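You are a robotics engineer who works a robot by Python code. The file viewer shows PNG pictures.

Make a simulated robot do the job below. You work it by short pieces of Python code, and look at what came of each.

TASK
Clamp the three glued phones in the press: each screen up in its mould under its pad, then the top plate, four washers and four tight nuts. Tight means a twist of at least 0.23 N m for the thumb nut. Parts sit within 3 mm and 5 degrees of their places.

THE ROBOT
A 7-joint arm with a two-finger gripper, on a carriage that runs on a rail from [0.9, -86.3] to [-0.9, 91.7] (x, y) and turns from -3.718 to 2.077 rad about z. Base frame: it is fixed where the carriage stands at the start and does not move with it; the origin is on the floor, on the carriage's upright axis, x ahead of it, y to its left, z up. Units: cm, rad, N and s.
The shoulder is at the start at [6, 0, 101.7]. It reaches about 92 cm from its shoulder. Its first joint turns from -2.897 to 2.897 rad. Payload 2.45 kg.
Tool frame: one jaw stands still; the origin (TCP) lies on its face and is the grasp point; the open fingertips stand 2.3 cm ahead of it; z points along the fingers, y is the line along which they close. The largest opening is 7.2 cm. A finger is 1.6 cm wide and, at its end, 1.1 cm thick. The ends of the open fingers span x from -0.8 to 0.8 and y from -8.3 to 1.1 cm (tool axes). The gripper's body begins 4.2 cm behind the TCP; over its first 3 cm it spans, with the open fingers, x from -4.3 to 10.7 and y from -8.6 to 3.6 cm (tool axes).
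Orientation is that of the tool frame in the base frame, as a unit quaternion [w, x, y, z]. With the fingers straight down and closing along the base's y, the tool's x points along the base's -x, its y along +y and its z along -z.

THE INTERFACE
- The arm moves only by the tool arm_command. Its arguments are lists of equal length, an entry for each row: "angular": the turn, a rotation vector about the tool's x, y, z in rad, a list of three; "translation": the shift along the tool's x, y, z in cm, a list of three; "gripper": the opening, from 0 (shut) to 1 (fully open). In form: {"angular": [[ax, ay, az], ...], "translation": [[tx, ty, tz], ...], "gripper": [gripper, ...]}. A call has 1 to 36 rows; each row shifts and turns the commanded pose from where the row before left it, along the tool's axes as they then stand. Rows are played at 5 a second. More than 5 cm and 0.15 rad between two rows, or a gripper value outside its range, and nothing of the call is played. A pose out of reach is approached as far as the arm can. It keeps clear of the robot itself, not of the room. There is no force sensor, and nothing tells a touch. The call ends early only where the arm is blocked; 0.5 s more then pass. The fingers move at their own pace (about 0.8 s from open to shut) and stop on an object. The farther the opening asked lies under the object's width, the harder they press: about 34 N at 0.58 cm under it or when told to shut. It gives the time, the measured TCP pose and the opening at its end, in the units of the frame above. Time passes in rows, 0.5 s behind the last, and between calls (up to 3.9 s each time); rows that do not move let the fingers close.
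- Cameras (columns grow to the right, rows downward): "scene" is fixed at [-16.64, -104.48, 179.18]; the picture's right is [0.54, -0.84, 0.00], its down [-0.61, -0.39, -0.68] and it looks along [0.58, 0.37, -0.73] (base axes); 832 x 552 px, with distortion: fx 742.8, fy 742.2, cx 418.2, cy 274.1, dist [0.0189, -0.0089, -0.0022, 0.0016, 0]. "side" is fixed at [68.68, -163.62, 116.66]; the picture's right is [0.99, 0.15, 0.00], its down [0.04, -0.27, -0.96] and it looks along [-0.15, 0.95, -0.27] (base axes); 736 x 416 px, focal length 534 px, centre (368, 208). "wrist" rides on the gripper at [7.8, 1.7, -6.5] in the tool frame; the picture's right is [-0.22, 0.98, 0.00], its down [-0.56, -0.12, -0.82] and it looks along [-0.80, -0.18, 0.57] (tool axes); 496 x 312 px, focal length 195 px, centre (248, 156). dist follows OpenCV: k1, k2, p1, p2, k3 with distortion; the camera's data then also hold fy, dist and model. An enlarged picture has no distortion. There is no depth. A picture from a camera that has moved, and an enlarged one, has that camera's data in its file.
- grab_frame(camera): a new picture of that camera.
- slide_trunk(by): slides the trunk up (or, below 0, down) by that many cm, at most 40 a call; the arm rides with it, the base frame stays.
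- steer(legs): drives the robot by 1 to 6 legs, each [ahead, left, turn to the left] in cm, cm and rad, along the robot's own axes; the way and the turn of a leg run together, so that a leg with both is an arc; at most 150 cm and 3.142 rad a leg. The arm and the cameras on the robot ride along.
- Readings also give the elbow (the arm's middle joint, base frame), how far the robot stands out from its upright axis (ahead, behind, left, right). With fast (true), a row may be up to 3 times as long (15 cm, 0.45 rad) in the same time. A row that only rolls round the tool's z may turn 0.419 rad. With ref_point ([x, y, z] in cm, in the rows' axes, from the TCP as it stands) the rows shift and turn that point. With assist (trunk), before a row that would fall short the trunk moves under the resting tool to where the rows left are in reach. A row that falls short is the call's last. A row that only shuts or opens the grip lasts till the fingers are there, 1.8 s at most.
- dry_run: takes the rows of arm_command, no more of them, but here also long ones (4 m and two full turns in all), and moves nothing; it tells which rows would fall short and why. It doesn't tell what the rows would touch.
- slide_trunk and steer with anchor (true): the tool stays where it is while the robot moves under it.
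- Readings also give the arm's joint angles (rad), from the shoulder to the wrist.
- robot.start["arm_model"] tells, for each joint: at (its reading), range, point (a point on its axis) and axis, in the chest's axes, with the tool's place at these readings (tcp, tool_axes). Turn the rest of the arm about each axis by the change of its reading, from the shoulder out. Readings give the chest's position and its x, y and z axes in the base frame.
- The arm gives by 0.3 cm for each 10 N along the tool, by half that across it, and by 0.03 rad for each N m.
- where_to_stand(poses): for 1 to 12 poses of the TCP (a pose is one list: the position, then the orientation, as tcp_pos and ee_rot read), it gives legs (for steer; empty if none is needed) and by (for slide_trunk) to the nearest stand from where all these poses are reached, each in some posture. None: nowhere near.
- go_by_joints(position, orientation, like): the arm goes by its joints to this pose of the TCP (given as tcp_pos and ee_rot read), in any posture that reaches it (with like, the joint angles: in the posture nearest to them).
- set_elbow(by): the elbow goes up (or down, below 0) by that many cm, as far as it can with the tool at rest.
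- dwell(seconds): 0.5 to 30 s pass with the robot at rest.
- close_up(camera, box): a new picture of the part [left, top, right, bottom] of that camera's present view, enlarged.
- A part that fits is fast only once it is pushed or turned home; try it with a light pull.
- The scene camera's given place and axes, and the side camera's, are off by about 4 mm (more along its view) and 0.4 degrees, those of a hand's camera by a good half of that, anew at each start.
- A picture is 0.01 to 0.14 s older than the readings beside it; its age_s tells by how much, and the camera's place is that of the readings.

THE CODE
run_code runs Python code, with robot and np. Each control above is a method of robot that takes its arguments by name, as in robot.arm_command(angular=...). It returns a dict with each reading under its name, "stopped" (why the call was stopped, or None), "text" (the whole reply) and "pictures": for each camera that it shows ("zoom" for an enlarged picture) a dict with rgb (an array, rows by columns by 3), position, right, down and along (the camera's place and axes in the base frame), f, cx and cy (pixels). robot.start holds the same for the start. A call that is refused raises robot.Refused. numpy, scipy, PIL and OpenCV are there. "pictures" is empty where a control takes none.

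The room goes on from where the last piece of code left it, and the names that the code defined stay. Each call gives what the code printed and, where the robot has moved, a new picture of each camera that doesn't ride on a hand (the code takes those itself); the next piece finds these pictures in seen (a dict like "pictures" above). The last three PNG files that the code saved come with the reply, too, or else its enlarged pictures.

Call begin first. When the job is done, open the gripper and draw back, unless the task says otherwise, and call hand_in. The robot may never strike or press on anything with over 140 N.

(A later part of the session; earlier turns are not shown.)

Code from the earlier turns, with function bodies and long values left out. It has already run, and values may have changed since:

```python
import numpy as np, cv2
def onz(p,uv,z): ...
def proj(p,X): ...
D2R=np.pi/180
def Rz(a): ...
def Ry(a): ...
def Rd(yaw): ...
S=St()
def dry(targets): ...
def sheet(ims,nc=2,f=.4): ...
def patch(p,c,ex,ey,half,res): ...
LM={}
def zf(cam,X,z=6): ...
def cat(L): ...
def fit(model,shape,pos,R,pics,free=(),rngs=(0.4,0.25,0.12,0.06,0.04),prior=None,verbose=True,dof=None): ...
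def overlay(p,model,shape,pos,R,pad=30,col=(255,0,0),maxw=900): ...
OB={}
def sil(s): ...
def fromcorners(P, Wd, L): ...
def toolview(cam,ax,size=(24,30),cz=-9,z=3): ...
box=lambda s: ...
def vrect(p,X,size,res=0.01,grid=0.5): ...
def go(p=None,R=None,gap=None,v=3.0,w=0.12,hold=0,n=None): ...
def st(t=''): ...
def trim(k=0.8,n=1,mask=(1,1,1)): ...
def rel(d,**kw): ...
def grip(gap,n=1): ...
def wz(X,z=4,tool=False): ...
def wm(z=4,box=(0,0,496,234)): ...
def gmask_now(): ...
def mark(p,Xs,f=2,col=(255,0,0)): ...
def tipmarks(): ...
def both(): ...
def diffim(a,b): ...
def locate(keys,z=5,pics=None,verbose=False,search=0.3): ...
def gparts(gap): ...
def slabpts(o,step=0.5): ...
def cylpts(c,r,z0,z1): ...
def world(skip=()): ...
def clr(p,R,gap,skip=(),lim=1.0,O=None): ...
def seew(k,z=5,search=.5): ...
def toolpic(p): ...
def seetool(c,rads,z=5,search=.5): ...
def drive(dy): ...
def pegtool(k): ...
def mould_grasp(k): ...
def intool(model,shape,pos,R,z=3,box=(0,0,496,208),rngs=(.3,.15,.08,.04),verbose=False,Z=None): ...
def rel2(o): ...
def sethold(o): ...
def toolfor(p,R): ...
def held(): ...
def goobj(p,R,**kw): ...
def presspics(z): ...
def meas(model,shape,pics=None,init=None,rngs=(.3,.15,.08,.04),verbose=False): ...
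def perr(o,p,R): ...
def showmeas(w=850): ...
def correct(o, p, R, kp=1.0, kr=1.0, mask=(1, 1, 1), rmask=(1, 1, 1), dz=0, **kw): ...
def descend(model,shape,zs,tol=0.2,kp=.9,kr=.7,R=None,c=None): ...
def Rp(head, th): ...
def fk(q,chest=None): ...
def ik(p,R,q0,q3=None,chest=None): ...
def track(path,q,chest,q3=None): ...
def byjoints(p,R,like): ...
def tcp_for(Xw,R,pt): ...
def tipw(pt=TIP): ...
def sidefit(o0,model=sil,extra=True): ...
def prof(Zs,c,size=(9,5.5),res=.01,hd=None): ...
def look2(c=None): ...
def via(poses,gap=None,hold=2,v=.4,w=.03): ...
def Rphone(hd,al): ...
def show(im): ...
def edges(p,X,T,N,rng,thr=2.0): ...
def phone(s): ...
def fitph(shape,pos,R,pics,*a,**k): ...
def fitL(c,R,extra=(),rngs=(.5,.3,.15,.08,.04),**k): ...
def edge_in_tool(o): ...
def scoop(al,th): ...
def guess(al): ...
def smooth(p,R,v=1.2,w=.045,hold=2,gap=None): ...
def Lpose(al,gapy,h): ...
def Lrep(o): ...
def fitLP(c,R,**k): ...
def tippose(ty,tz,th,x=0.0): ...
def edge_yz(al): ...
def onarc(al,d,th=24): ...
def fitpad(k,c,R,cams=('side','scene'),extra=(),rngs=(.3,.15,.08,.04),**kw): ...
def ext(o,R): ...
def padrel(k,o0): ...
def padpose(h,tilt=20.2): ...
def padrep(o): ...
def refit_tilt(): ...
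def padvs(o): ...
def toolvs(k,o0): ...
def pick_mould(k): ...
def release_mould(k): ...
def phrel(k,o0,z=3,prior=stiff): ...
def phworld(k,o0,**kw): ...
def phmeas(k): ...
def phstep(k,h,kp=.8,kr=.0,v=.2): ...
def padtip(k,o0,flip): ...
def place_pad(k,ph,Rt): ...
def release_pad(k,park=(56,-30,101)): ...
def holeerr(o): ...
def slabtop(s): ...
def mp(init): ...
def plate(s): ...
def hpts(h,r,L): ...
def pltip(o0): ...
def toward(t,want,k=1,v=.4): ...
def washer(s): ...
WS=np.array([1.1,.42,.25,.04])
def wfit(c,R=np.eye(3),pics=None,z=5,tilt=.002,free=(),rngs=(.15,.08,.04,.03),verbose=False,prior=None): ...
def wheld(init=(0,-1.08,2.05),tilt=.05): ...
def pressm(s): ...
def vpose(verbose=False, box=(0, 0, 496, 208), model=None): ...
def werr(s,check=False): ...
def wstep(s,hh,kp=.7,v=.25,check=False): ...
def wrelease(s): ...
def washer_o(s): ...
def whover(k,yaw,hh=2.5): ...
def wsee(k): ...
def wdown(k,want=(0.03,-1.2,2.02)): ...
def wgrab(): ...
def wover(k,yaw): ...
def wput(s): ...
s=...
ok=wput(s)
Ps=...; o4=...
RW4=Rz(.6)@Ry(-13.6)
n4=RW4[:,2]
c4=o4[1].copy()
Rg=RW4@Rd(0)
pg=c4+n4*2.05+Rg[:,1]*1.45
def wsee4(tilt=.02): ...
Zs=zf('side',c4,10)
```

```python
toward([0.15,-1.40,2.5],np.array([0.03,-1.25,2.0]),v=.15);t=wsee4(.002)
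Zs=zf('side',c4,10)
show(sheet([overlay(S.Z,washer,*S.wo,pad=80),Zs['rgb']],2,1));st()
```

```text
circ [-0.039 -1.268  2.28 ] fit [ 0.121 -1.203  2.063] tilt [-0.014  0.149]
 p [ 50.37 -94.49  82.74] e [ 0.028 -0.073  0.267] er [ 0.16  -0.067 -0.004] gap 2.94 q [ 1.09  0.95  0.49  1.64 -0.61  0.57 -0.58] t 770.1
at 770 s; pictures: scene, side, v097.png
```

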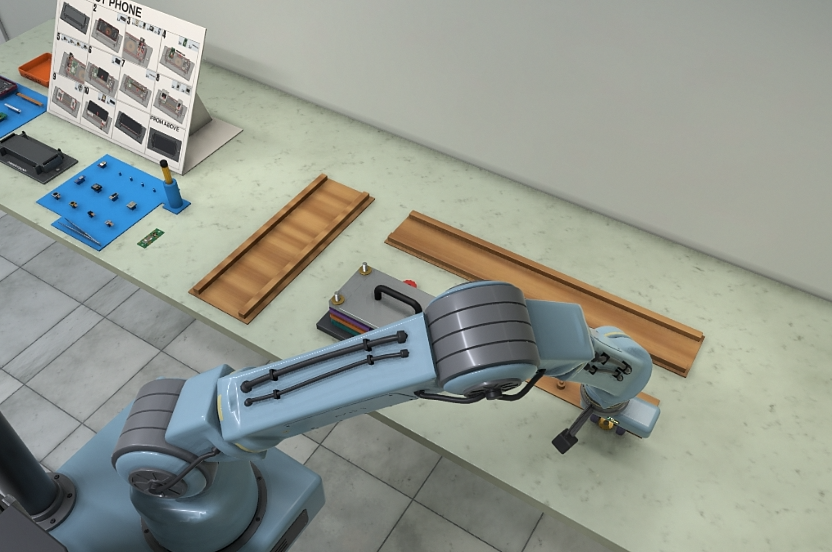

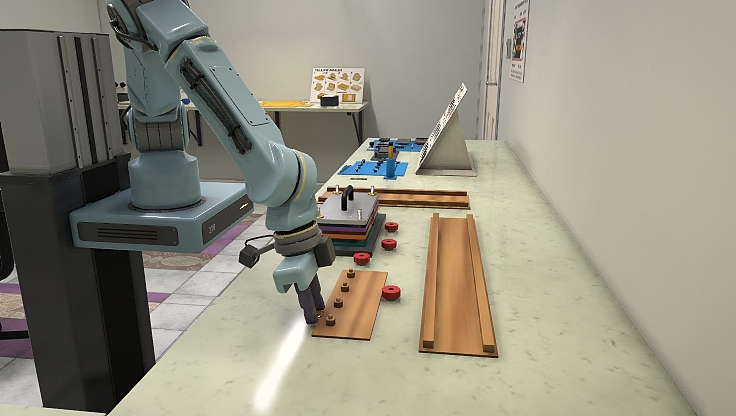

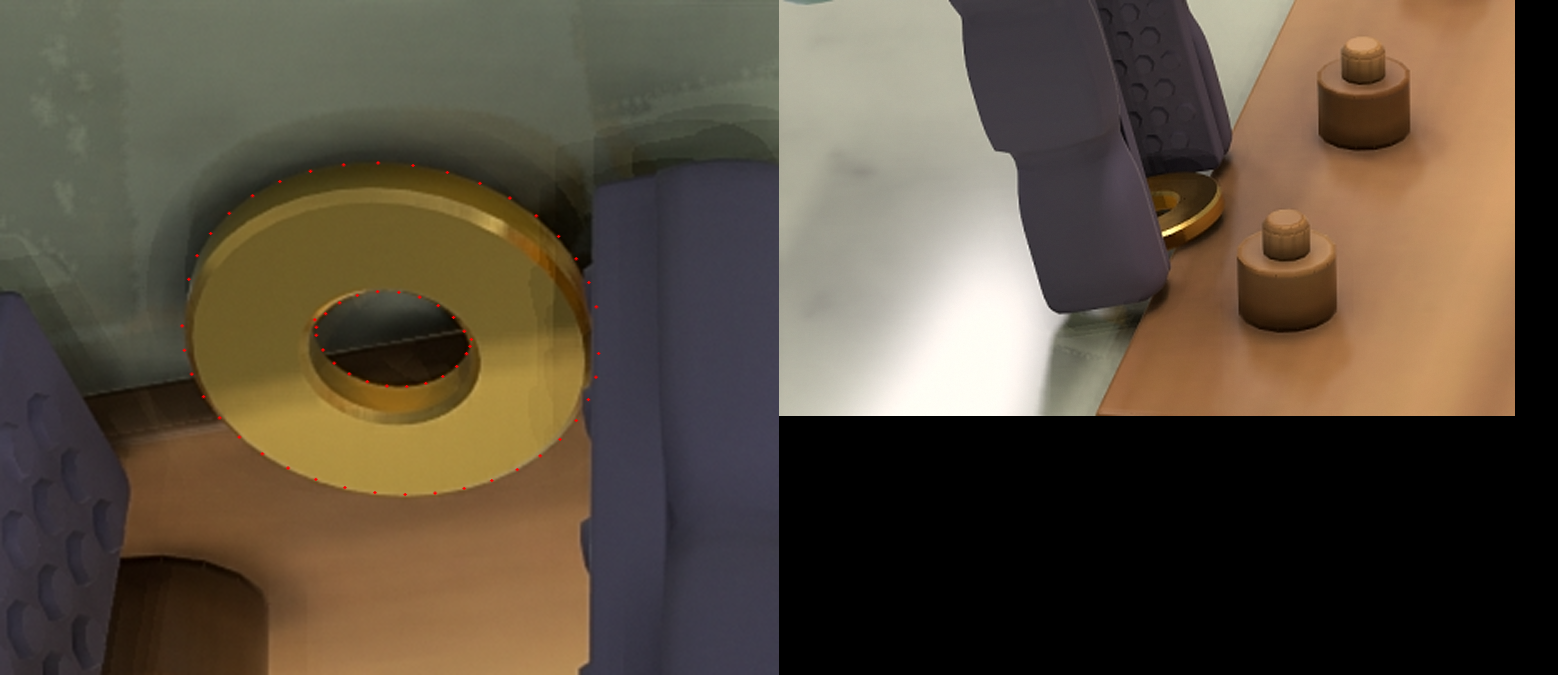

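```python
rel(-n4*.08,v=.1,hold=2);t=wsee4(.002);Zs2=zf('side',c4,10)
rel(n4*.05,v=.1,hold=1)
print(grip(2.4,2),grip(1.85,3))
rel(n4*1.,v=.25,hold=1);o,h=wheld()
im=overlay(S.Z,washer,*o,pad=80)
show(sheet([Zs['rgb'][100:380,200:500],Zs2['rgb'][100:380,200:500]],2,2));show(im)
```

```text
circ [ 0.065 -1.216  2.036] fit [ 0.105 -1.198  1.963] tilt [-0.012  0.042]
2.41 2.08
washer in tool [ 0.119 -1.021  1.941] tilt [ 0.79 -1.12] gap 2.08
at 774 s; pictures: scene, side, v098.png, v099.png
```

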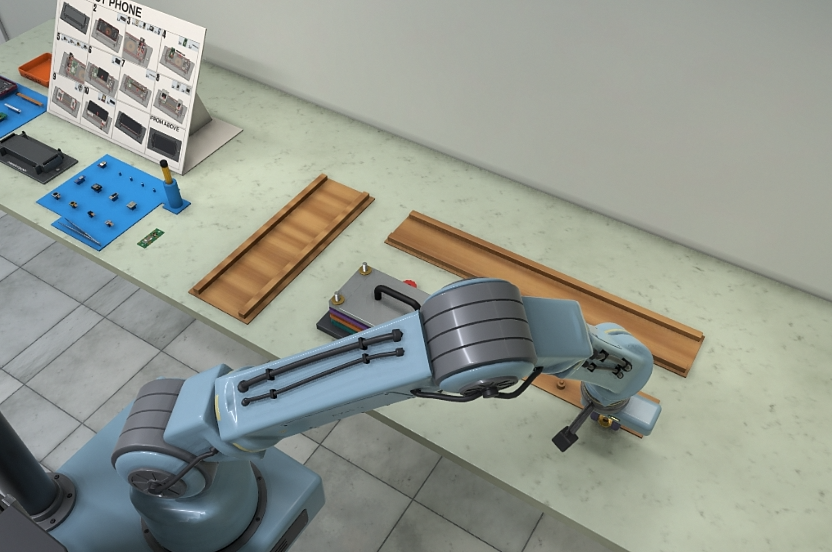

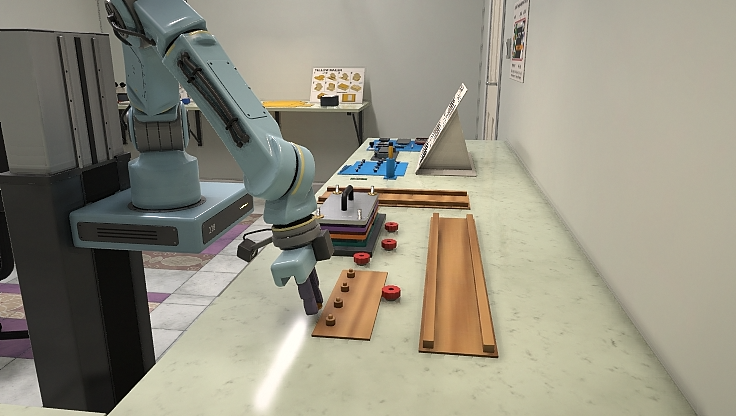

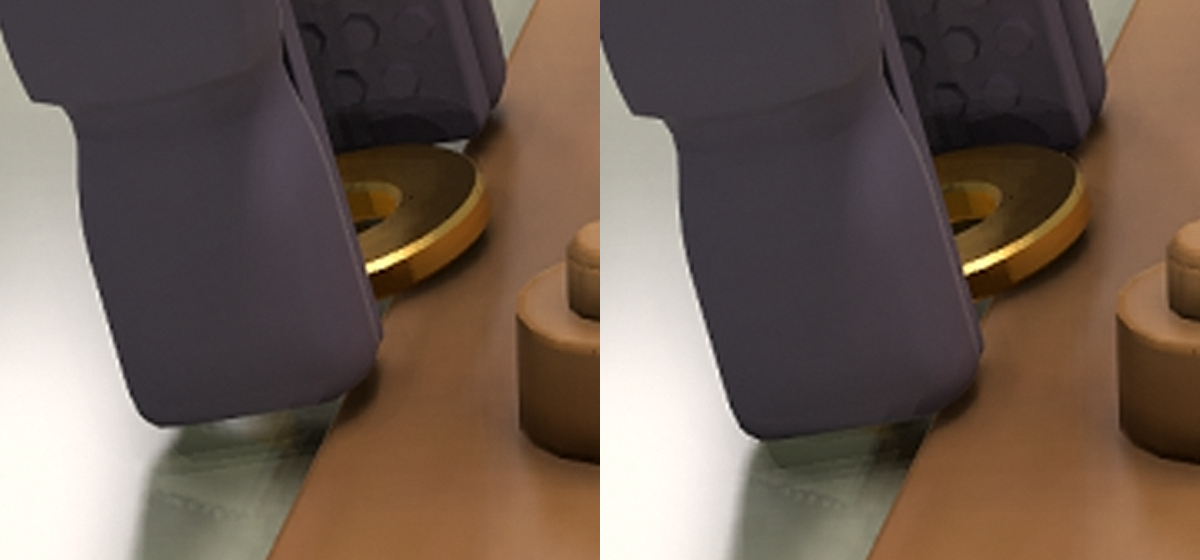

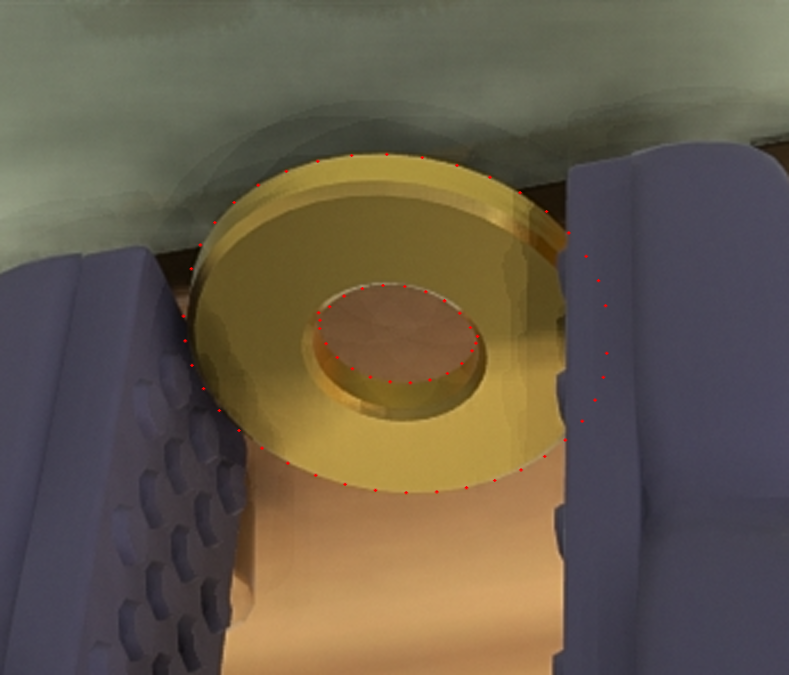

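```python
rel(n4*3,v=.8)
smooth(S.tp+[0,0,11],Rd(0),v=1.5,w=.05)
o,h=wheld(h);S.h=(h,Rd(0).T.copy())
s=wover('s2',80)
```

```text
washer in tool [ 0.052 -1.044  2.02 ] tilt [ 1.53 -0.97] gap 2.08
 p [ 51.55 -67.85  93.29] e [-0.121  0.051  0.164] er [ 0.06  -0.249  0.183] gap 2.08 q [ 0.82  0.67  0.77  1.95 -0.9   0.92 -1.32] t 784.7
washer in tool [ 0.049 -1.045  2.026] tilt [ 1.55 -0.97] gap 2.08
  vs stud [-0.125  0.092  2.626] tilt [-0.24 -0.07]
  vs stud [0.046 0.07  1.307] tilt [-0.25 -0.07]
  vs stud [-0.037  0.011  0.807] tilt [-0.27 -0.05]
  vs stud [-0.046  0.003  0.474] tilt [-0.26 -0.09]
at 788 s; pictures: scene, side, v100.png, v101.png
```

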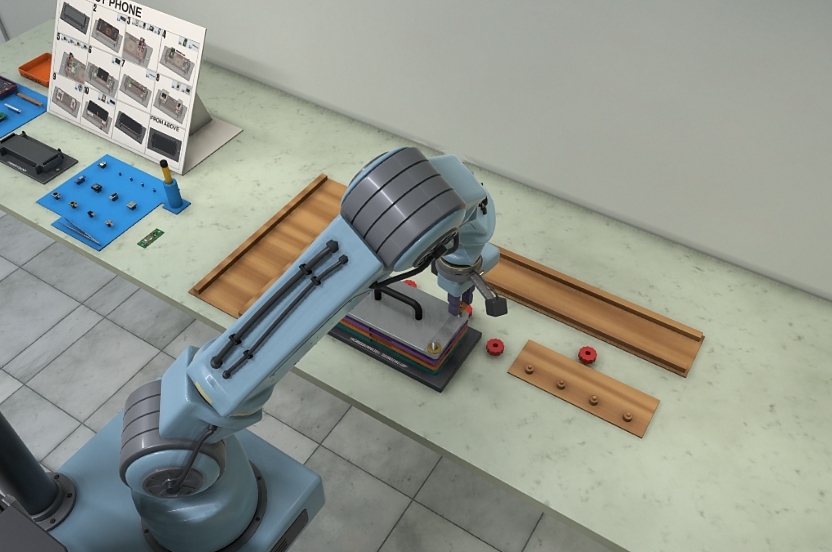

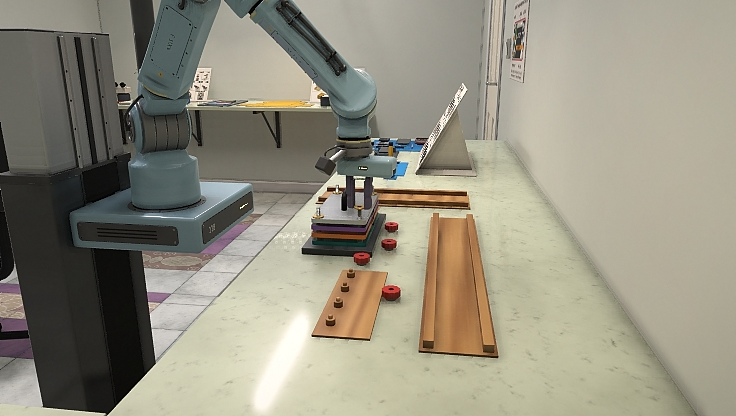

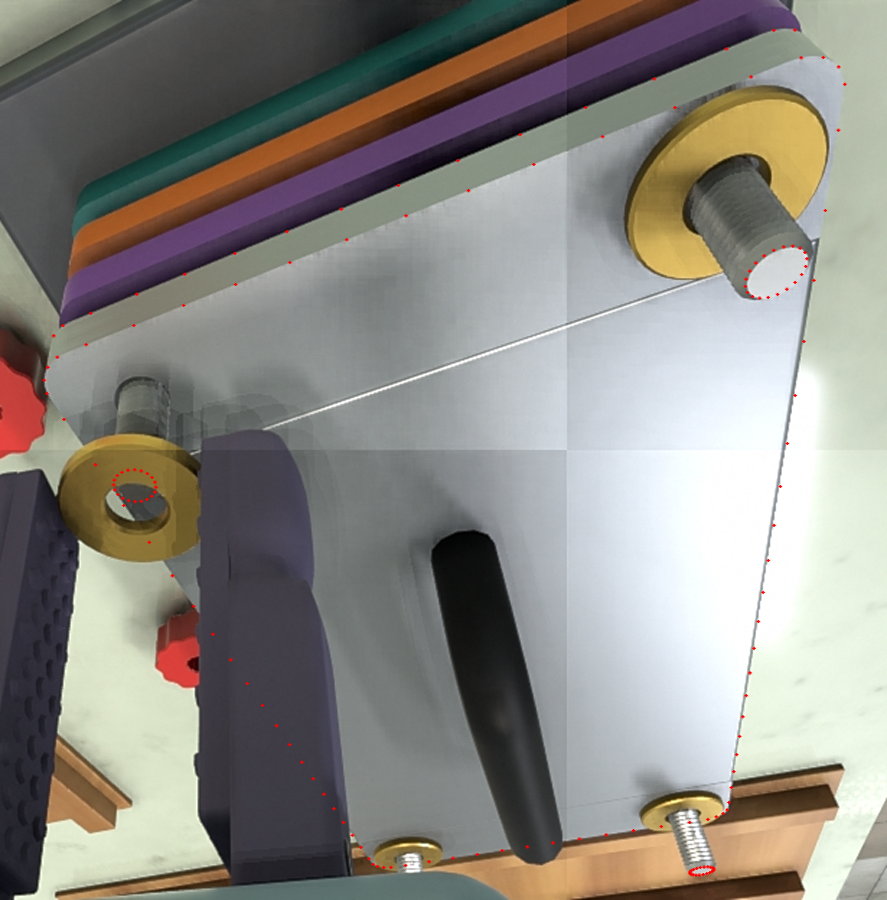

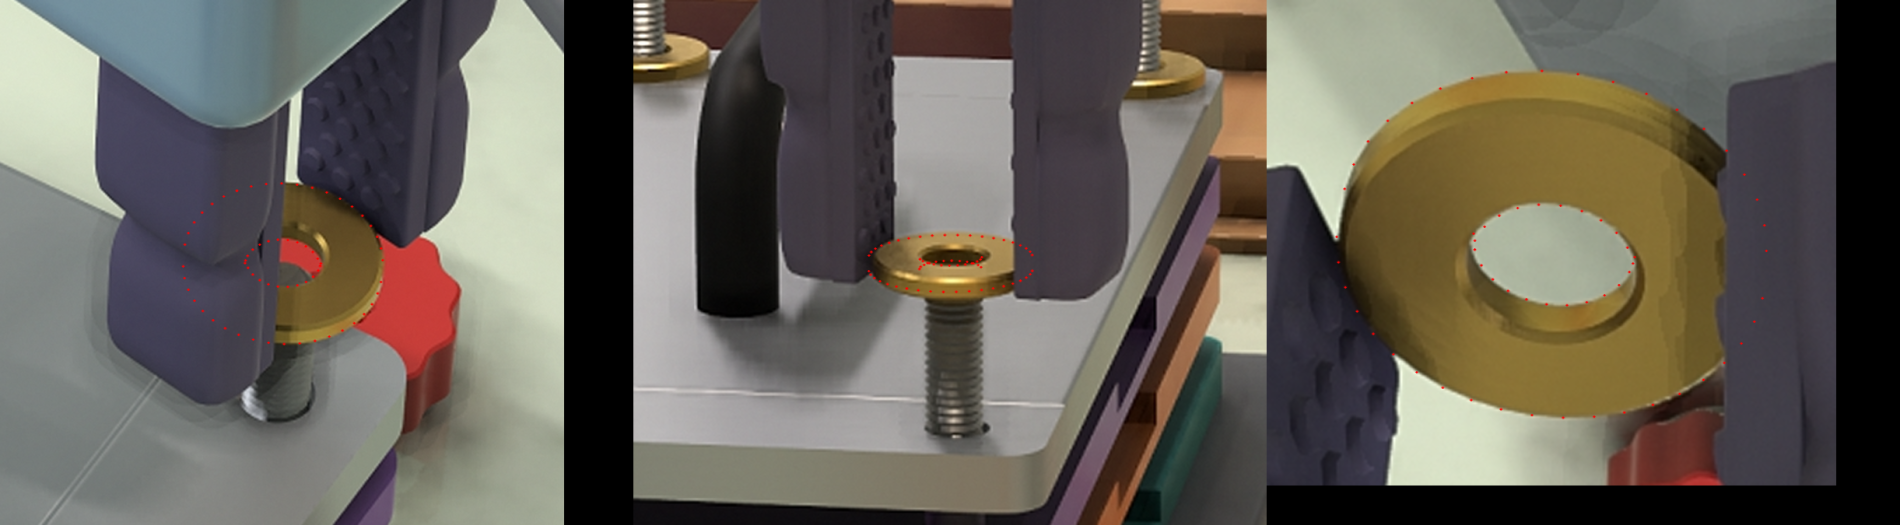

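```python
ok=wput(s);print(ok)
if ok:
    go(S.tp*[1,1,0]+[0,0,100],v=2,hold=1)
    ims=[]
    for k in('n1','n2','n3','n4'):
        ims.append(zf('side',LM[k][0]-[0,0,.7],16)['rgb'][60:360,170:570])
    show(sheet(ims,4,1.15))
```

```text
washer in tool [ 0.057 -1.043  2.019] tilt [ 1.49 -0.76] gap 2.08
  vs stud [-0.051 -0.005  0.26 ] tilt [-0.22 -0.07]
washer in tool [-0.033 -1.091  2.126] tilt [ 3.02 -0.66] gap 2.08
  vs stud [ 0.013 -0.046 -0.051] tilt [-0.13 -0.03]
washer in tool [-0.027 -1.089  2.119] tilt [ 2.97 -0.93] gap 2.08
  vs stud [ 0.013 -0.044 -0.198] tilt [-0.17 -0.05]
  vs stud [ 0.015  0.026 -0.759] tilt [-0.19 -0.1 ]
  vs stud [ 0.013  0.017 -1.25 ] tilt [-0.15 -0.04]
  vs stud [ 0.033  0.022 -1.606] tilt [-0.23 -0.65]
fit pos [ 52.737 -68.154  86.944] yaw -0.01 tilt deg [ 1.43  -0.427] shape  n [50, 58] inl 0.68
washer vs seat [ 0.047 -0.02   0.044]
True
at 800 s; pictures: scene, side, v102.png, v103.png
```

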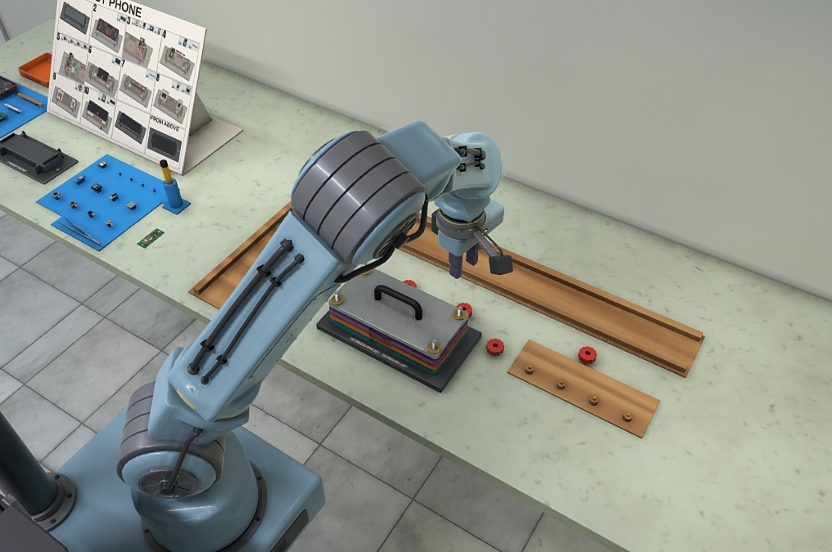

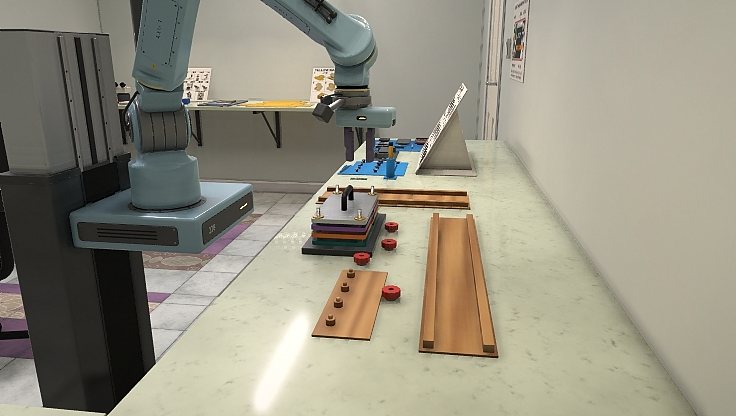

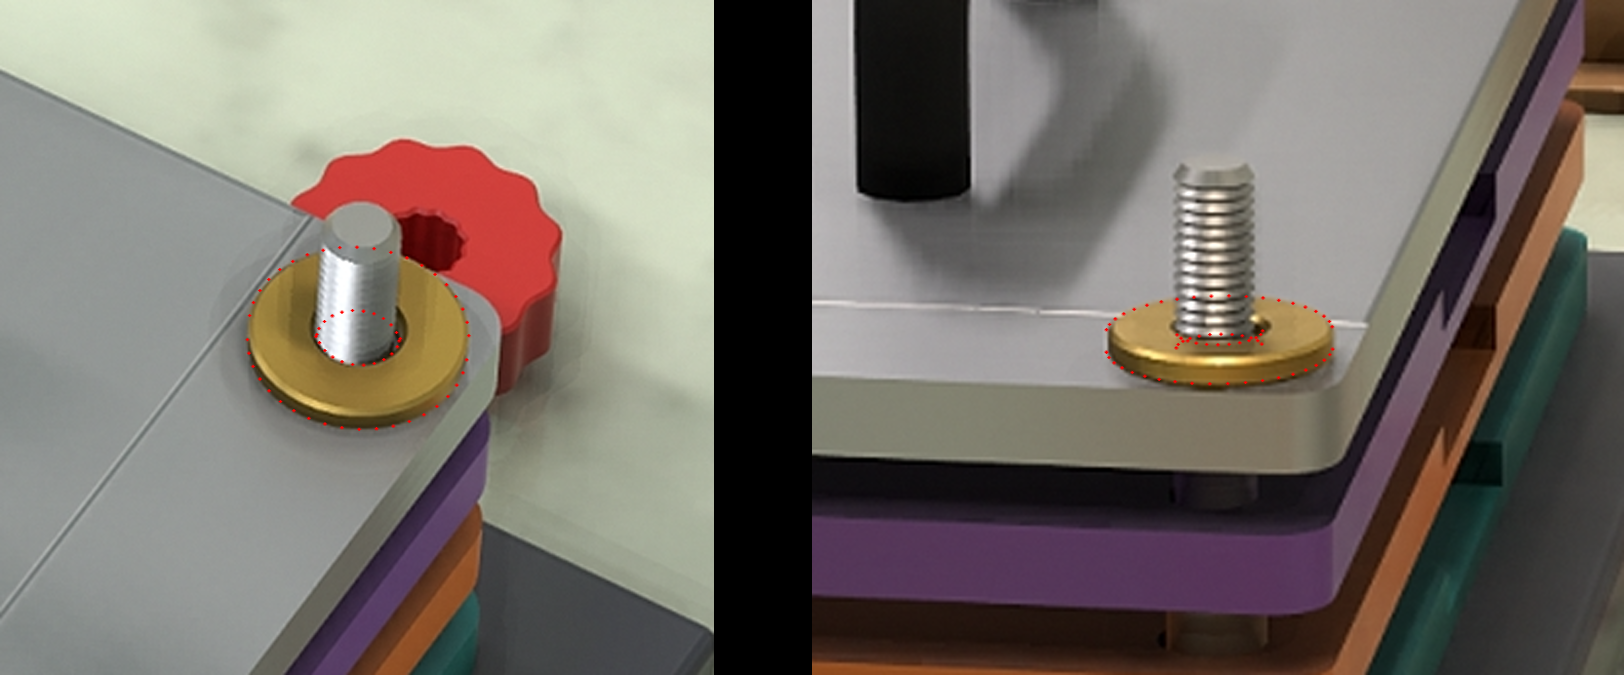

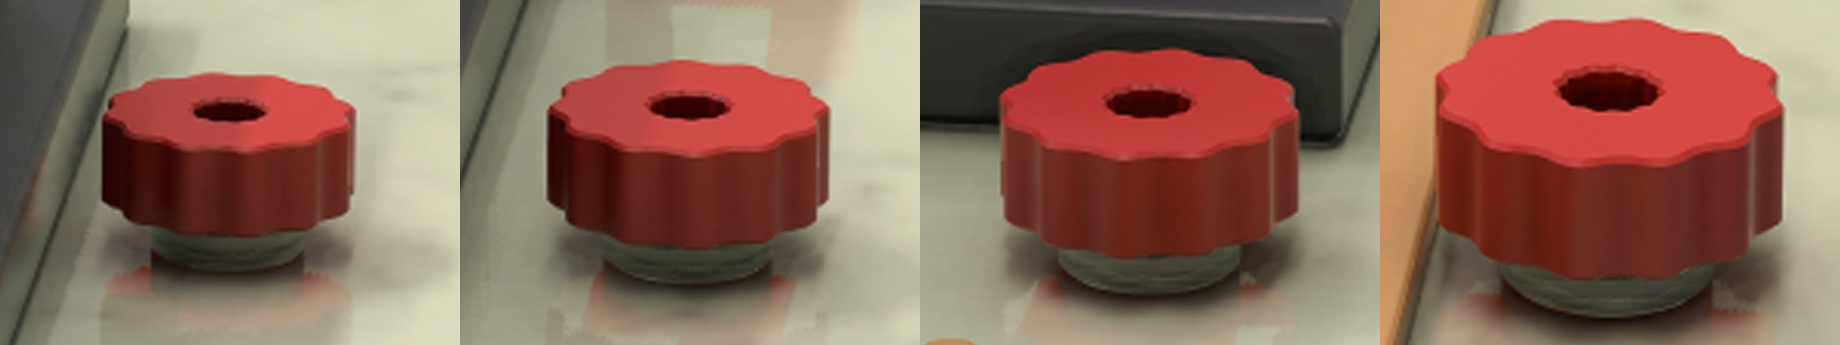

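```python
print(list(OB.keys()),[ (k,OB[k][0][:2],np.round(OB[k][1],1)) for k in OB])
print([ (j['range']) for j in robot.start['arm_model']['joints']] if 'joints' in robot.start['arm_model'] else robot.start['arm_model'])
O=world()
for k in('n1','n2','n3','n4'):
    O2={a:b for a,b in O.items() if a!=k};row=[]
    for yaw in range(-180,180,15):
        Rg=Rd(yaw);pg=LM[k][0]+[0,0,1.1]+Rg[:,1]*1.85
        c=clr(pg,Rg,3.8,lim=2.5,O=O2);c={a:b for a,b in c.items() if not a.startswith('table')}
        row.append((yaw,min(c.values()) if c else 2.5,min(c,key=c.get) if c else ''))
    print(k,[r for r in row if r[1]>.3])
```

```text
['mp', 'mt', 'mo', 'hS', 'hL', 'dp', 'dt', 'do', 'hM', 'base', 'plate'] [('mp', array([10.6, 21.2]), array([ 48.5, -58.8,  85.2])), ('mt', array([10.6, 21.2]), array([ 48.6, -58.8,  82.2])), ('mo', array([10.6, 21.2]), array([ 48.5, -58.8,  83.7])), ('hS', array([ 6.37, 13.38]), array([ 48.5, -58.7,  85.5])), ('hL', array([ 7.67, 16.18]), array([ 48.6, -58.8,  82.5])), ('dp', array([ 6., 13.]), array([ 48.5, -58.8,  85.9])), ('dt', array([ 7.3, 15.8]), array([ 48.6, -58.8,  82.9])), ('do', array([ 6.7, 14.4]), array([ 48.5, -58.7,  84.4])), ('hM', array([ 7.07, 14.78]), array([ 48.5, -58.7,  84. ])), ('base', array([13.537, 24.948]), array([ 48.6, -58.8,  81.3])), ('plate', array([10.6, 21.2]), array([ 48.6, -58.7,  86.6]))]
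{'at': [2.03244, 0.32219, 0.47316, 1.55666, -0.60388, 1.54549, -1.99229], 'range': [[-2.86234, 2.86234], [-1.46608, 2.05949], [-2.56563, 2.56563], [0.03491, 2.56563], [-2.86234, 2.86234], [-2.86234, 2.86234], [-3.00197, 3.00197]], 'point': [[6.0, 0.0, -16.84], [6.0, 0.0, 0.0], [4.28, -3.45, 11.55], [0.4, -15.18, 37.42], [0.17, -26.19, 38.28], [0.83, -47.42, 32.37], [0.83, -47.42, 25.37]], 'axis': [[0.0, 0.0, -1.0], [0.8954, -0.4453, 0.0], [-0.141, -0.2835, 0.9486], [0.9895, -0.0094, 0.1443], [0.03, -0.9628, -0.2684], [0.7898, -0.3556, -0.4997], [0.0003, -0.0007, -1.0]], 'slides': [False, False, False, False, False, False, False], 'tcp': [0.83, -47.43, 14.21], 'tool_axes': [[-1.0, 0.0013, -0.0003], [0.0013, 1.0, -0.0007], [0.0003, -0.0007, -1.0]]}
n1 [(-180, 0.74, 'plate:box'), (-165, 0.31, 'plate:body'), (0, 1.07, 'handle:cam'), (165, 0.42, 'base:fix')]
n2 [(-180, 0.66, 's2:box'), (-165, 0.7, 'plate:body')]
n3 [(-120, 0.38, 'plate:body'), (-105, 1.57, 'plate:body'), (-90, 2.39, 'base:mov'), (-75, 1.15, 's2:cam'), (-45, 0.51, 'base:fix'), (45, 0.4, 'plate:body'), (60, 0.4, 's2:box'), (75, 0.75, 'plate:box'), (90, 1.08, 'plate:box'), (105, 1.23, 'plate:box'), (120, 1.27, 'base:mov'), (135, 0.47, 'base:mov')]
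n4 [(-180, 1.12, 'board:fix'), (-165, 0.4, 'board:mov'), (-15, 0.38, 'board:mov'), (0, 1.12, 'board:mov'), (15, 0.44, 'board:fix'), (165, 0.42, 'board:fix')]
at 800 s; pictures: none, as the robot has not moved
```

```python
drive(13)
k='n2';Rg=Rd(-178);pg=LM[k][0]+[0,0,1.2]+Rg[:,1]*1.9
print(dry([(np.r_[pg[:2],100],Rd(0)),(np.r_[pg[:2],100],Rd(-90)),(np.r_[pg[:2],100],Rg),(pg,Rg)]))
smooth(np.r_[pg[:2],100],Rd(0),v=2.5,w=.14,gap=3.8);st()
smooth(np.r_[pg[:2],100],Rd(-90),v=2.5,w=.14);st()
smooth(np.r_[pg[:2],98],Rd(-150),v=2.5,w=.14);st()
```

```text
carriage [0.52, -41.63, -0.008] [0.42, -41.91, 101.89] None
every row is in reach
 p [ 58.28 -67.91  99.95] e [ 0.092  0.029 -0.05 ] er [0.115 0.115 0.   ] gap 3.74 q [ 0.74  0.71  0.48  1.44 -0.7   1.27 -0.56] t 806.2
 p [ 58.07 -68.06  99.97] e [-0.118 -0.121 -0.03 ] er [-0.324  0.162 -0.162] gap 3.74 q [ 0.53  0.67  0.11  1.44 -0.42  1.22  0.83] t 810.3
 p [ 58.12 -67.9   98.03] e [-0.068  0.039  0.03 ] er [-0.392  0.132  0.269] gap 3.74 q [ 0.37  0.69 -0.14  1.47 -0.22  1.16  1.76] t 813.4
at 813 s; pictures: scene, side
```

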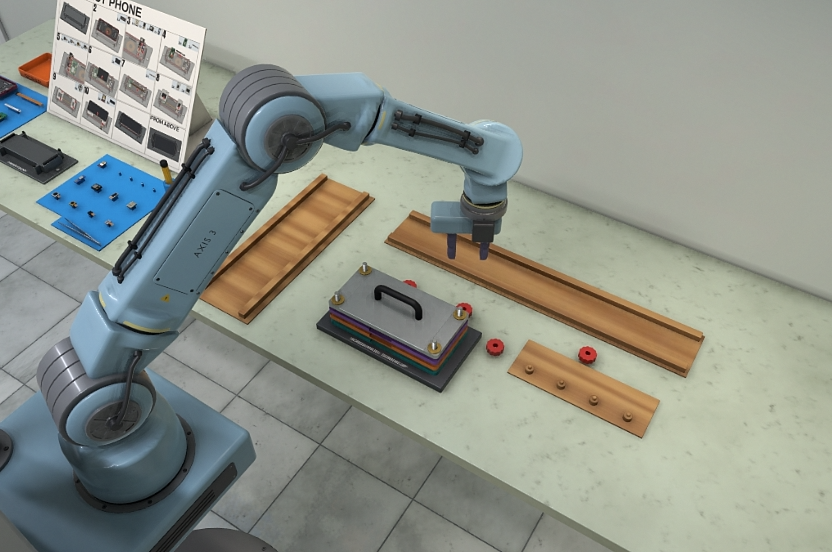

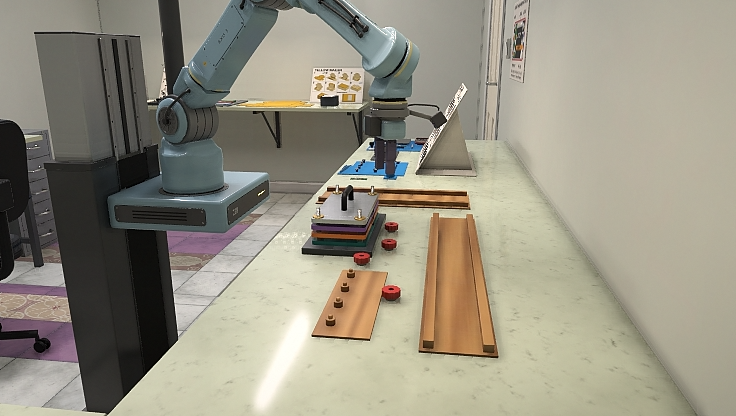

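```python
smooth(pg+[0,0,10],Rg,v=2,w=.12)
go(pg+[0,0,3.2],v=1.2,hold=2);trim(.6);st()
t,sc,Z=seew('n2',5,.4);print(t,sc)
X=S.p+S.R@t
pt=patch(Z,X,np.array([1.,0,0]),np.array([0,1.,0]),1.9,.005)
show(sheet([cv2.resize(Z['rgb'],None,fx=2,fy=2,interpolation=cv2.INTER_CUBIC),np.clip(pt,0,255).astype(np.uint8)],2,1))
```

```text
p [ 58.15 -68.04  86.03] e [-0.038 -0.101 -0.011] er [-0.115 -0.002 -0.167] gap 3.74 q [ 0.32  0.87 -0.23  1.54  0.02  0.88  2.22] t 817.9
[ 0.039 -2.018  4.385] 4.3848676681518555
at 818 s; pictures: scene, side, v104.png
```

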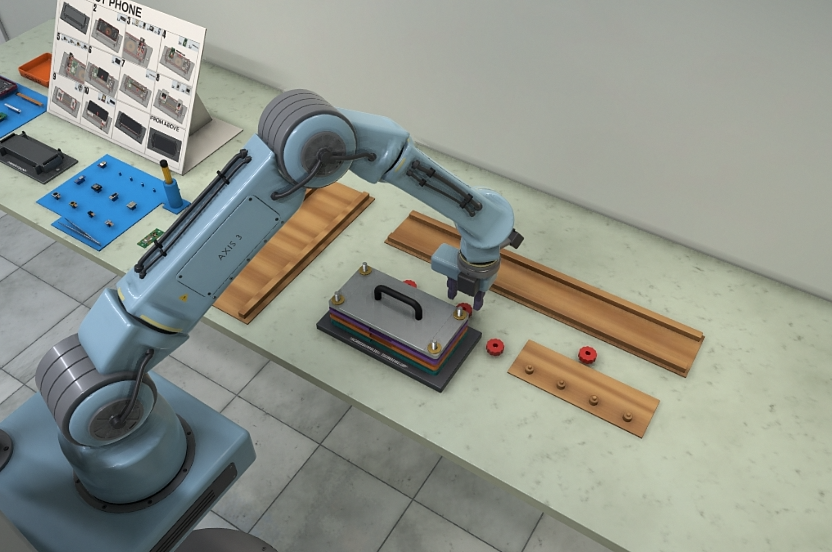

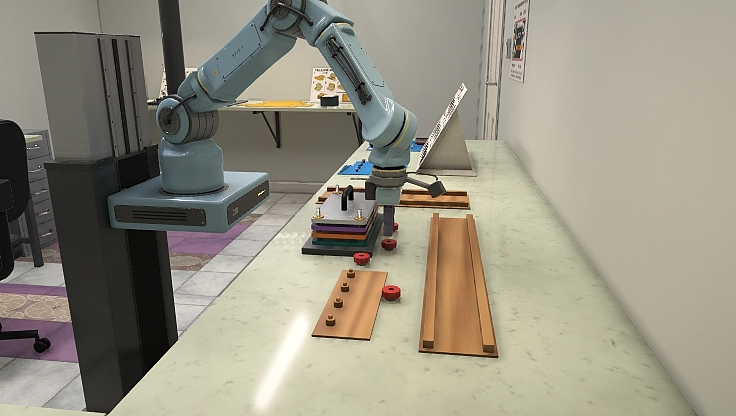

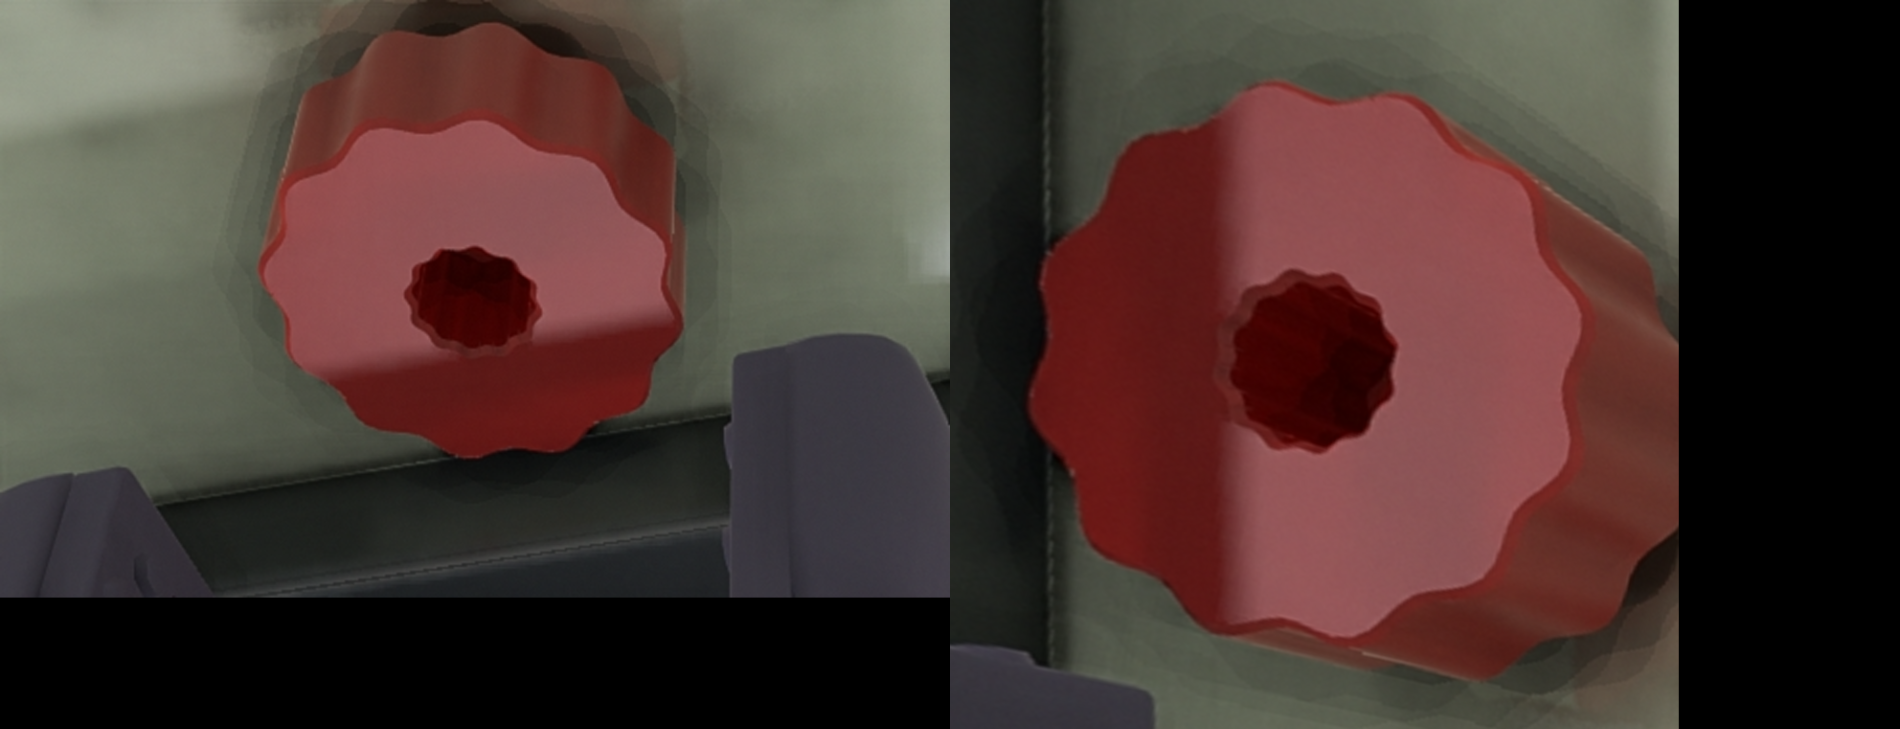

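```python
def lob(R0,a,z,out,n=120,b=0):
    t=(np.arange(n)+.5)*2*np.pi/n;r=R0+a*np.cos(12*t)+b*np.cos(24*t);dr=-12*a*np.sin(12*t)-24*b*np.sin(24*t)
    d=np.stack([np.cos(t),np.sin(t),0*t],1);e=np.stack([-np.sin(t),np.cos(t),0*t],1);T=d*dr[:,None]+e*r[:,None]
    return d*r[:,None]+[0,0,z],T/np.linalg.norm(T,axis=1,keepdims=True),d*out
def nutm(s): # R0,a,H,c,hole r,hole a,b
    return cat([lob(s[0],s[1],-s[3],-1,b=s[6]),lob(s[0],s[1],-s[2]+s[3],1,b=s[6]),lob(s[4],s[5],-s[3],1,48)])
NS=np.array([1.42,.05,1.05,.04,.41,.015,0.])
pr=np.array([.3,.3,.001,.001,.001,.5])
o=fit(nutm,NS,X,Rz(9),[Z],rngs=(.12,.06,.04),prior=pr)
o=fit(nutm,NS,o[1],o[2],[Z],free=(0,1,2,4,5,6),rngs=(.06,.04,.03,.02),prior=pr)
show(overlay(Z,nutm,*o))
for k in('n3','n4'):
    Ps=[zf('scene',LM[k][0],12),zf('side',LM[k][0],12)];best=[]
    for a in(0,7.5,15,22.5):
        oo=fit(nutm,o[0],LM[k][0],Rz(a),Ps,rngs=(.1,.06,.04),prior=np.array([.3,.3,.3,.001,.001,.5]))
```

```text
fit pos [ 58.124 -66.042  81.642] yaw 9.83 tilt deg [0.002 0.008] shape  n [108] inl 0.49
fit pos [ 58.085 -66.017  81.642] yaw 9.44 tilt deg [-0.008  0.025] shape [1.443 0.055 1.1   0.04  0.43  0.014 0.001] n [120] inl 0.85
fit pos [ 54.077 -74.44   81.675] yaw -1.58 tilt deg [0.084 0.045] shape  n [121, 128] inl 0.55
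fit pos [ 54.078 -74.44   81.674] yaw -1.46 tilt deg [0.087 0.043] shape  n [122, 128] inl 0.54
fit pos [ 54.043 -74.454  81.683] yaw 17.02 tilt deg [0.013 0.003] shape  n [80, 103] inl 0.45
fit pos [ 54.076 -74.44   81.676] yaw 28.37 tilt deg [0.081 0.043] shape  n [121, 128] inl 0.55
fit pos [ 60.928 -87.997  81.685] yaw -4.80 tilt deg [0.03  0.046] shape  n [121, 129] inl 0.72
fit pos [ 60.923 -88.017  81.692] yaw 2.94 tilt deg [-0.021  0.025] shape  n [88, 106] inl 0.42
fit pos [ 60.918 -87.995  81.686] yaw 23.88 tilt deg [0.03  0.027] shape  n [115, 128] inl 0.67
fit pos [ 60.927 -87.997  81.686] yaw 25.16 tilt deg [0.024 0.044] shape  n [121, 129] inl 0.72
at 818 s; pictures: v105.png
```

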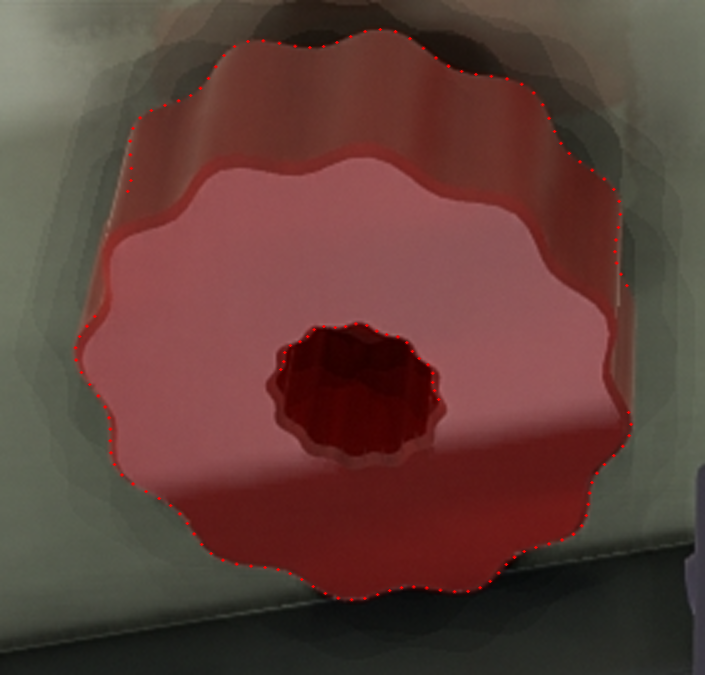

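```python
NS=np.array([1.445,.055,1.1,.04,.43,.014,0.])
NUT={}
for k,a in(('n3',-1.5),('n4',-4.8)):
    Ps=[zf('scene',LM[k][0],12),zf('side',LM[k][0],12)]
    oo=fit(nutm,NS,LM[k][0]+[0,0,.05],Rz(a),Ps,free=(0,1,2,4),rngs=(.06,.04,.03),prior=np.array([.3,.3,.3,.001,.001,.5]));NUT[k]=oo
for k in('n1','n2','n3','n4'): LM[k][0][2]=81.69
def yawof(R): return np.arctan2(R[1,0],R[0,0])/D2R
def nfit(c,a=None,pics=None,tilt=.001,pz=.3,rngs=(.12,.06,.04,.03),R0=np.eye(3),z=5):
    pics=pics or [wz(np.array(c)-[0,0,.4],z)];S.Z=pics[0];best=None
    for a0 in([a] if a is not None else (0,7.5,15,22.5)):
        o=fit(nutm,NS,c,R0@Rz(a0),pics,rngs=rngs,prior=np.array([.5,.5,pz,tilt,tilt,.5]),verbose=False)
        P,T,N=nutm(NS);sc=0
        for p in pics:
            idx,uv,n,zz=edges(p,P@o[2].T+o[1],T@o[2].T,N@o[2].T,.04)
            if len(idx): sc+=(np.abs(((np.atleast_2d(proj(p,(P@o[2].T+o[1])[idx]))-uv)*n).sum(1)*zz/p['f'])<.012).sum()
        if best is None or sc>best[0]: best=(sc,o)
    S.no=best[1];S.sc=best[0];return best[1]
def nsee(k,a=None):
    t,sc,Z=seew(k,5,.45);o=nfit(S.p+S.R@t,a);S.t=S.R.T@(o[1]-S.p);ph=(yawof(o[2])-(yawof(S.R)+180)+15+15)%30-15
    print('nut in tool',S.t,'lobe',round(yawof(o[2]),2),'off flats',round(ph,2),'sc',S.sc,'world z %.2f'%o[1][2]);return S.t,ph
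t,ph=nsee('n2')
O2={a:b for a,b in world().items() if a!='n2'}
for yaw in(-178,-182,-185.6):
    for dy in(1.9,1.5):
        Rg=Rd(yaw);print(yaw,dy,clr(LM['n2'][0]+[0,0,1.2]+Rg[:,1]*dy,Rg,3.8,lim=1.3,O=O2))
```

```text
fit pos [ 54.074 -74.443  81.704] yaw -1.62 tilt deg [-0.     0.015] shape [1.413 0.056 1.159 0.04  0.455 0.014 0.   ] n [122, 128] inl 0.78
fit pos [ 60.922 -88.     81.701] yaw -5.00 tilt deg [0.019 0.042] shape [1.419 0.056 1.134 0.04  0.439 0.014 0.   ] n [121, 128] inl 0.87
nut in tool [-0.011 -2.036  4.398] lobe 9.37 off flats -7.46 sc 114 world z 81.63
-178 1.9 {'s2:box': 0.73, 'plate:box': 0.89, 'table:fix': 0.6, 'table:mov': 0.6}
-178 1.5 {'s2:box': 0.73, 'plate:box': 0.89, 'table:fix': 0.6, 'table:mov': 0.6}
-182 1.9 {'s2:box': 0.59, 'plate:box': 0.89, 'table:fix': 0.6, 'table:mov': 0.6}
-182 1.5 {'s2:box': 0.59, 'plate:box': 0.89, 'table:fix': 0.6, 'table:mov': 0.6}
-185.6 1.9 {'s2:box': 0.43, 'plate:box': 0.89, 'table:fix': 0.6, 'table:mov': 0.6}
-185.6 1.5 {'s2:box': 0.43, 'plate:box': 0.89, 'table:fix': 0.6, 'table:mov': 0.6}
at 818 s; pictures: 2032_zoom.png, 2033_zoom.png, 2034_zoom.png
```

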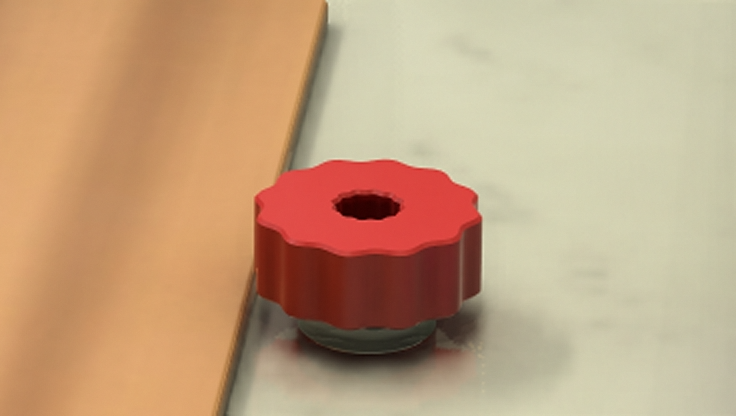

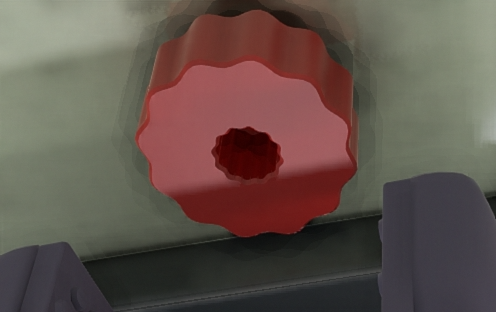

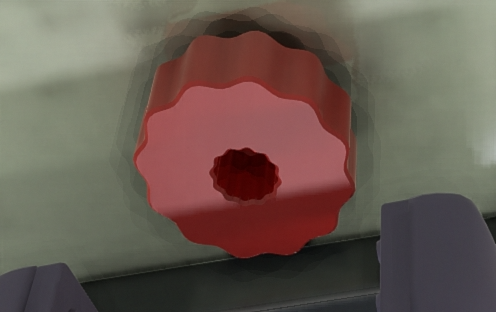

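```python
def turn_about(deg,hy,**kw):
    c=S.tp+S.tR@np.array([0,hy,0]);R=Rz(deg)@S.tR;go(c-R@np.array([0,hy,0]),R,**kw)
turn_about(-6.5,-2.0,hold=2)
t,ph=nsee('n2',9.4)
toward(t,np.array([0,-1.9,2.6]),v=.4);t,ph=nsee('n2',9.4)
Zs=zf('side',[54,-67,88],7);show(Zs['rgb']);st()
```

```text
nut in tool [ 0.023 -2.026  4.452] lobe 9.55 off flats -1.2 sc 119 world z 81.70
nut in tool [ 0.036 -1.86   2.506] lobe 9.54 off flats -1.33 sc 121 world z 81.51
 p [ 57.99 -67.76  84.02] e [-0.005  0.05  -0.169] er [-0.115  0.005  0.372] gap 3.74 q [ 0.3   0.9  -0.26  1.56  0.08  0.84  2.3 ] t 820.1
at 820 s; pictures: scene, side, v106.png
```

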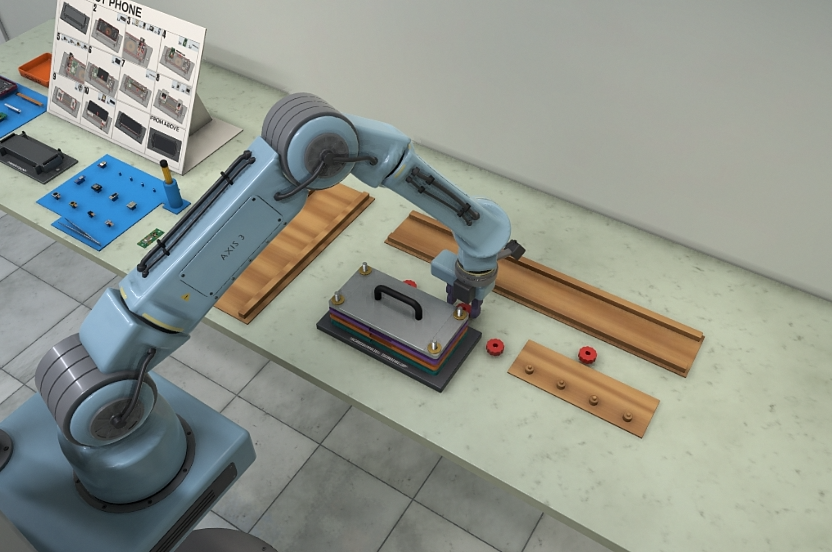

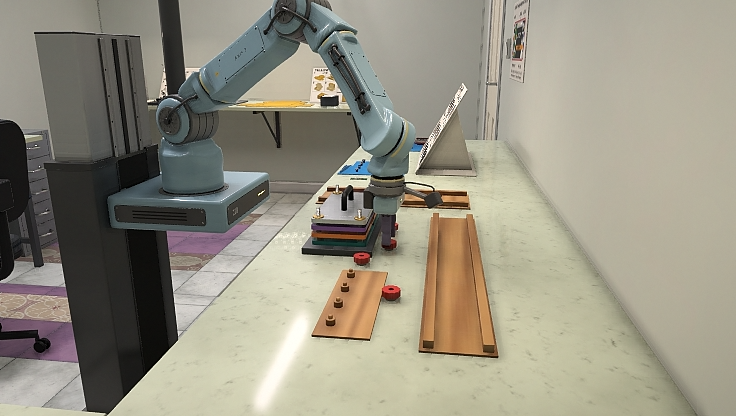

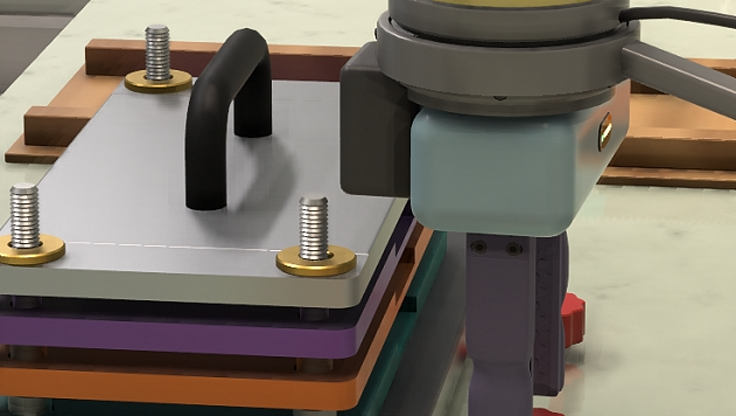

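```python
toward(t,np.array([0,-1.85,1.25]),v=.3);t,ph=nsee('n2',9.4)
toward(t,np.array([0,-1.55,1.2]),v=.15);t,ph=nsee('n2',9.4)
show(overlay(S.Z,nutm,*S.no,pad=60))
Zs=zf('side',[55,-67,85],6);show(Zs['rgb']);st()
```

```text
nut in tool [ 0.008 -1.897  1.256] lobe 9.5 off flats -1.37 sc 104 world z 81.64
nut in tool [ 0.007 -1.548  1.214] lobe 9.04 off flats -1.83 sc 95 world z 81.59
 p [ 58.08 -67.37  82.81] e [ 0.013  0.088 -0.067] er [-0.115  0.005  0.372] gap 3.74 q [ 0.3   0.92 -0.25  1.56  0.1   0.81  2.31] t 822.7
at 823 s; pictures: scene, side, v107.png, v108.png
```

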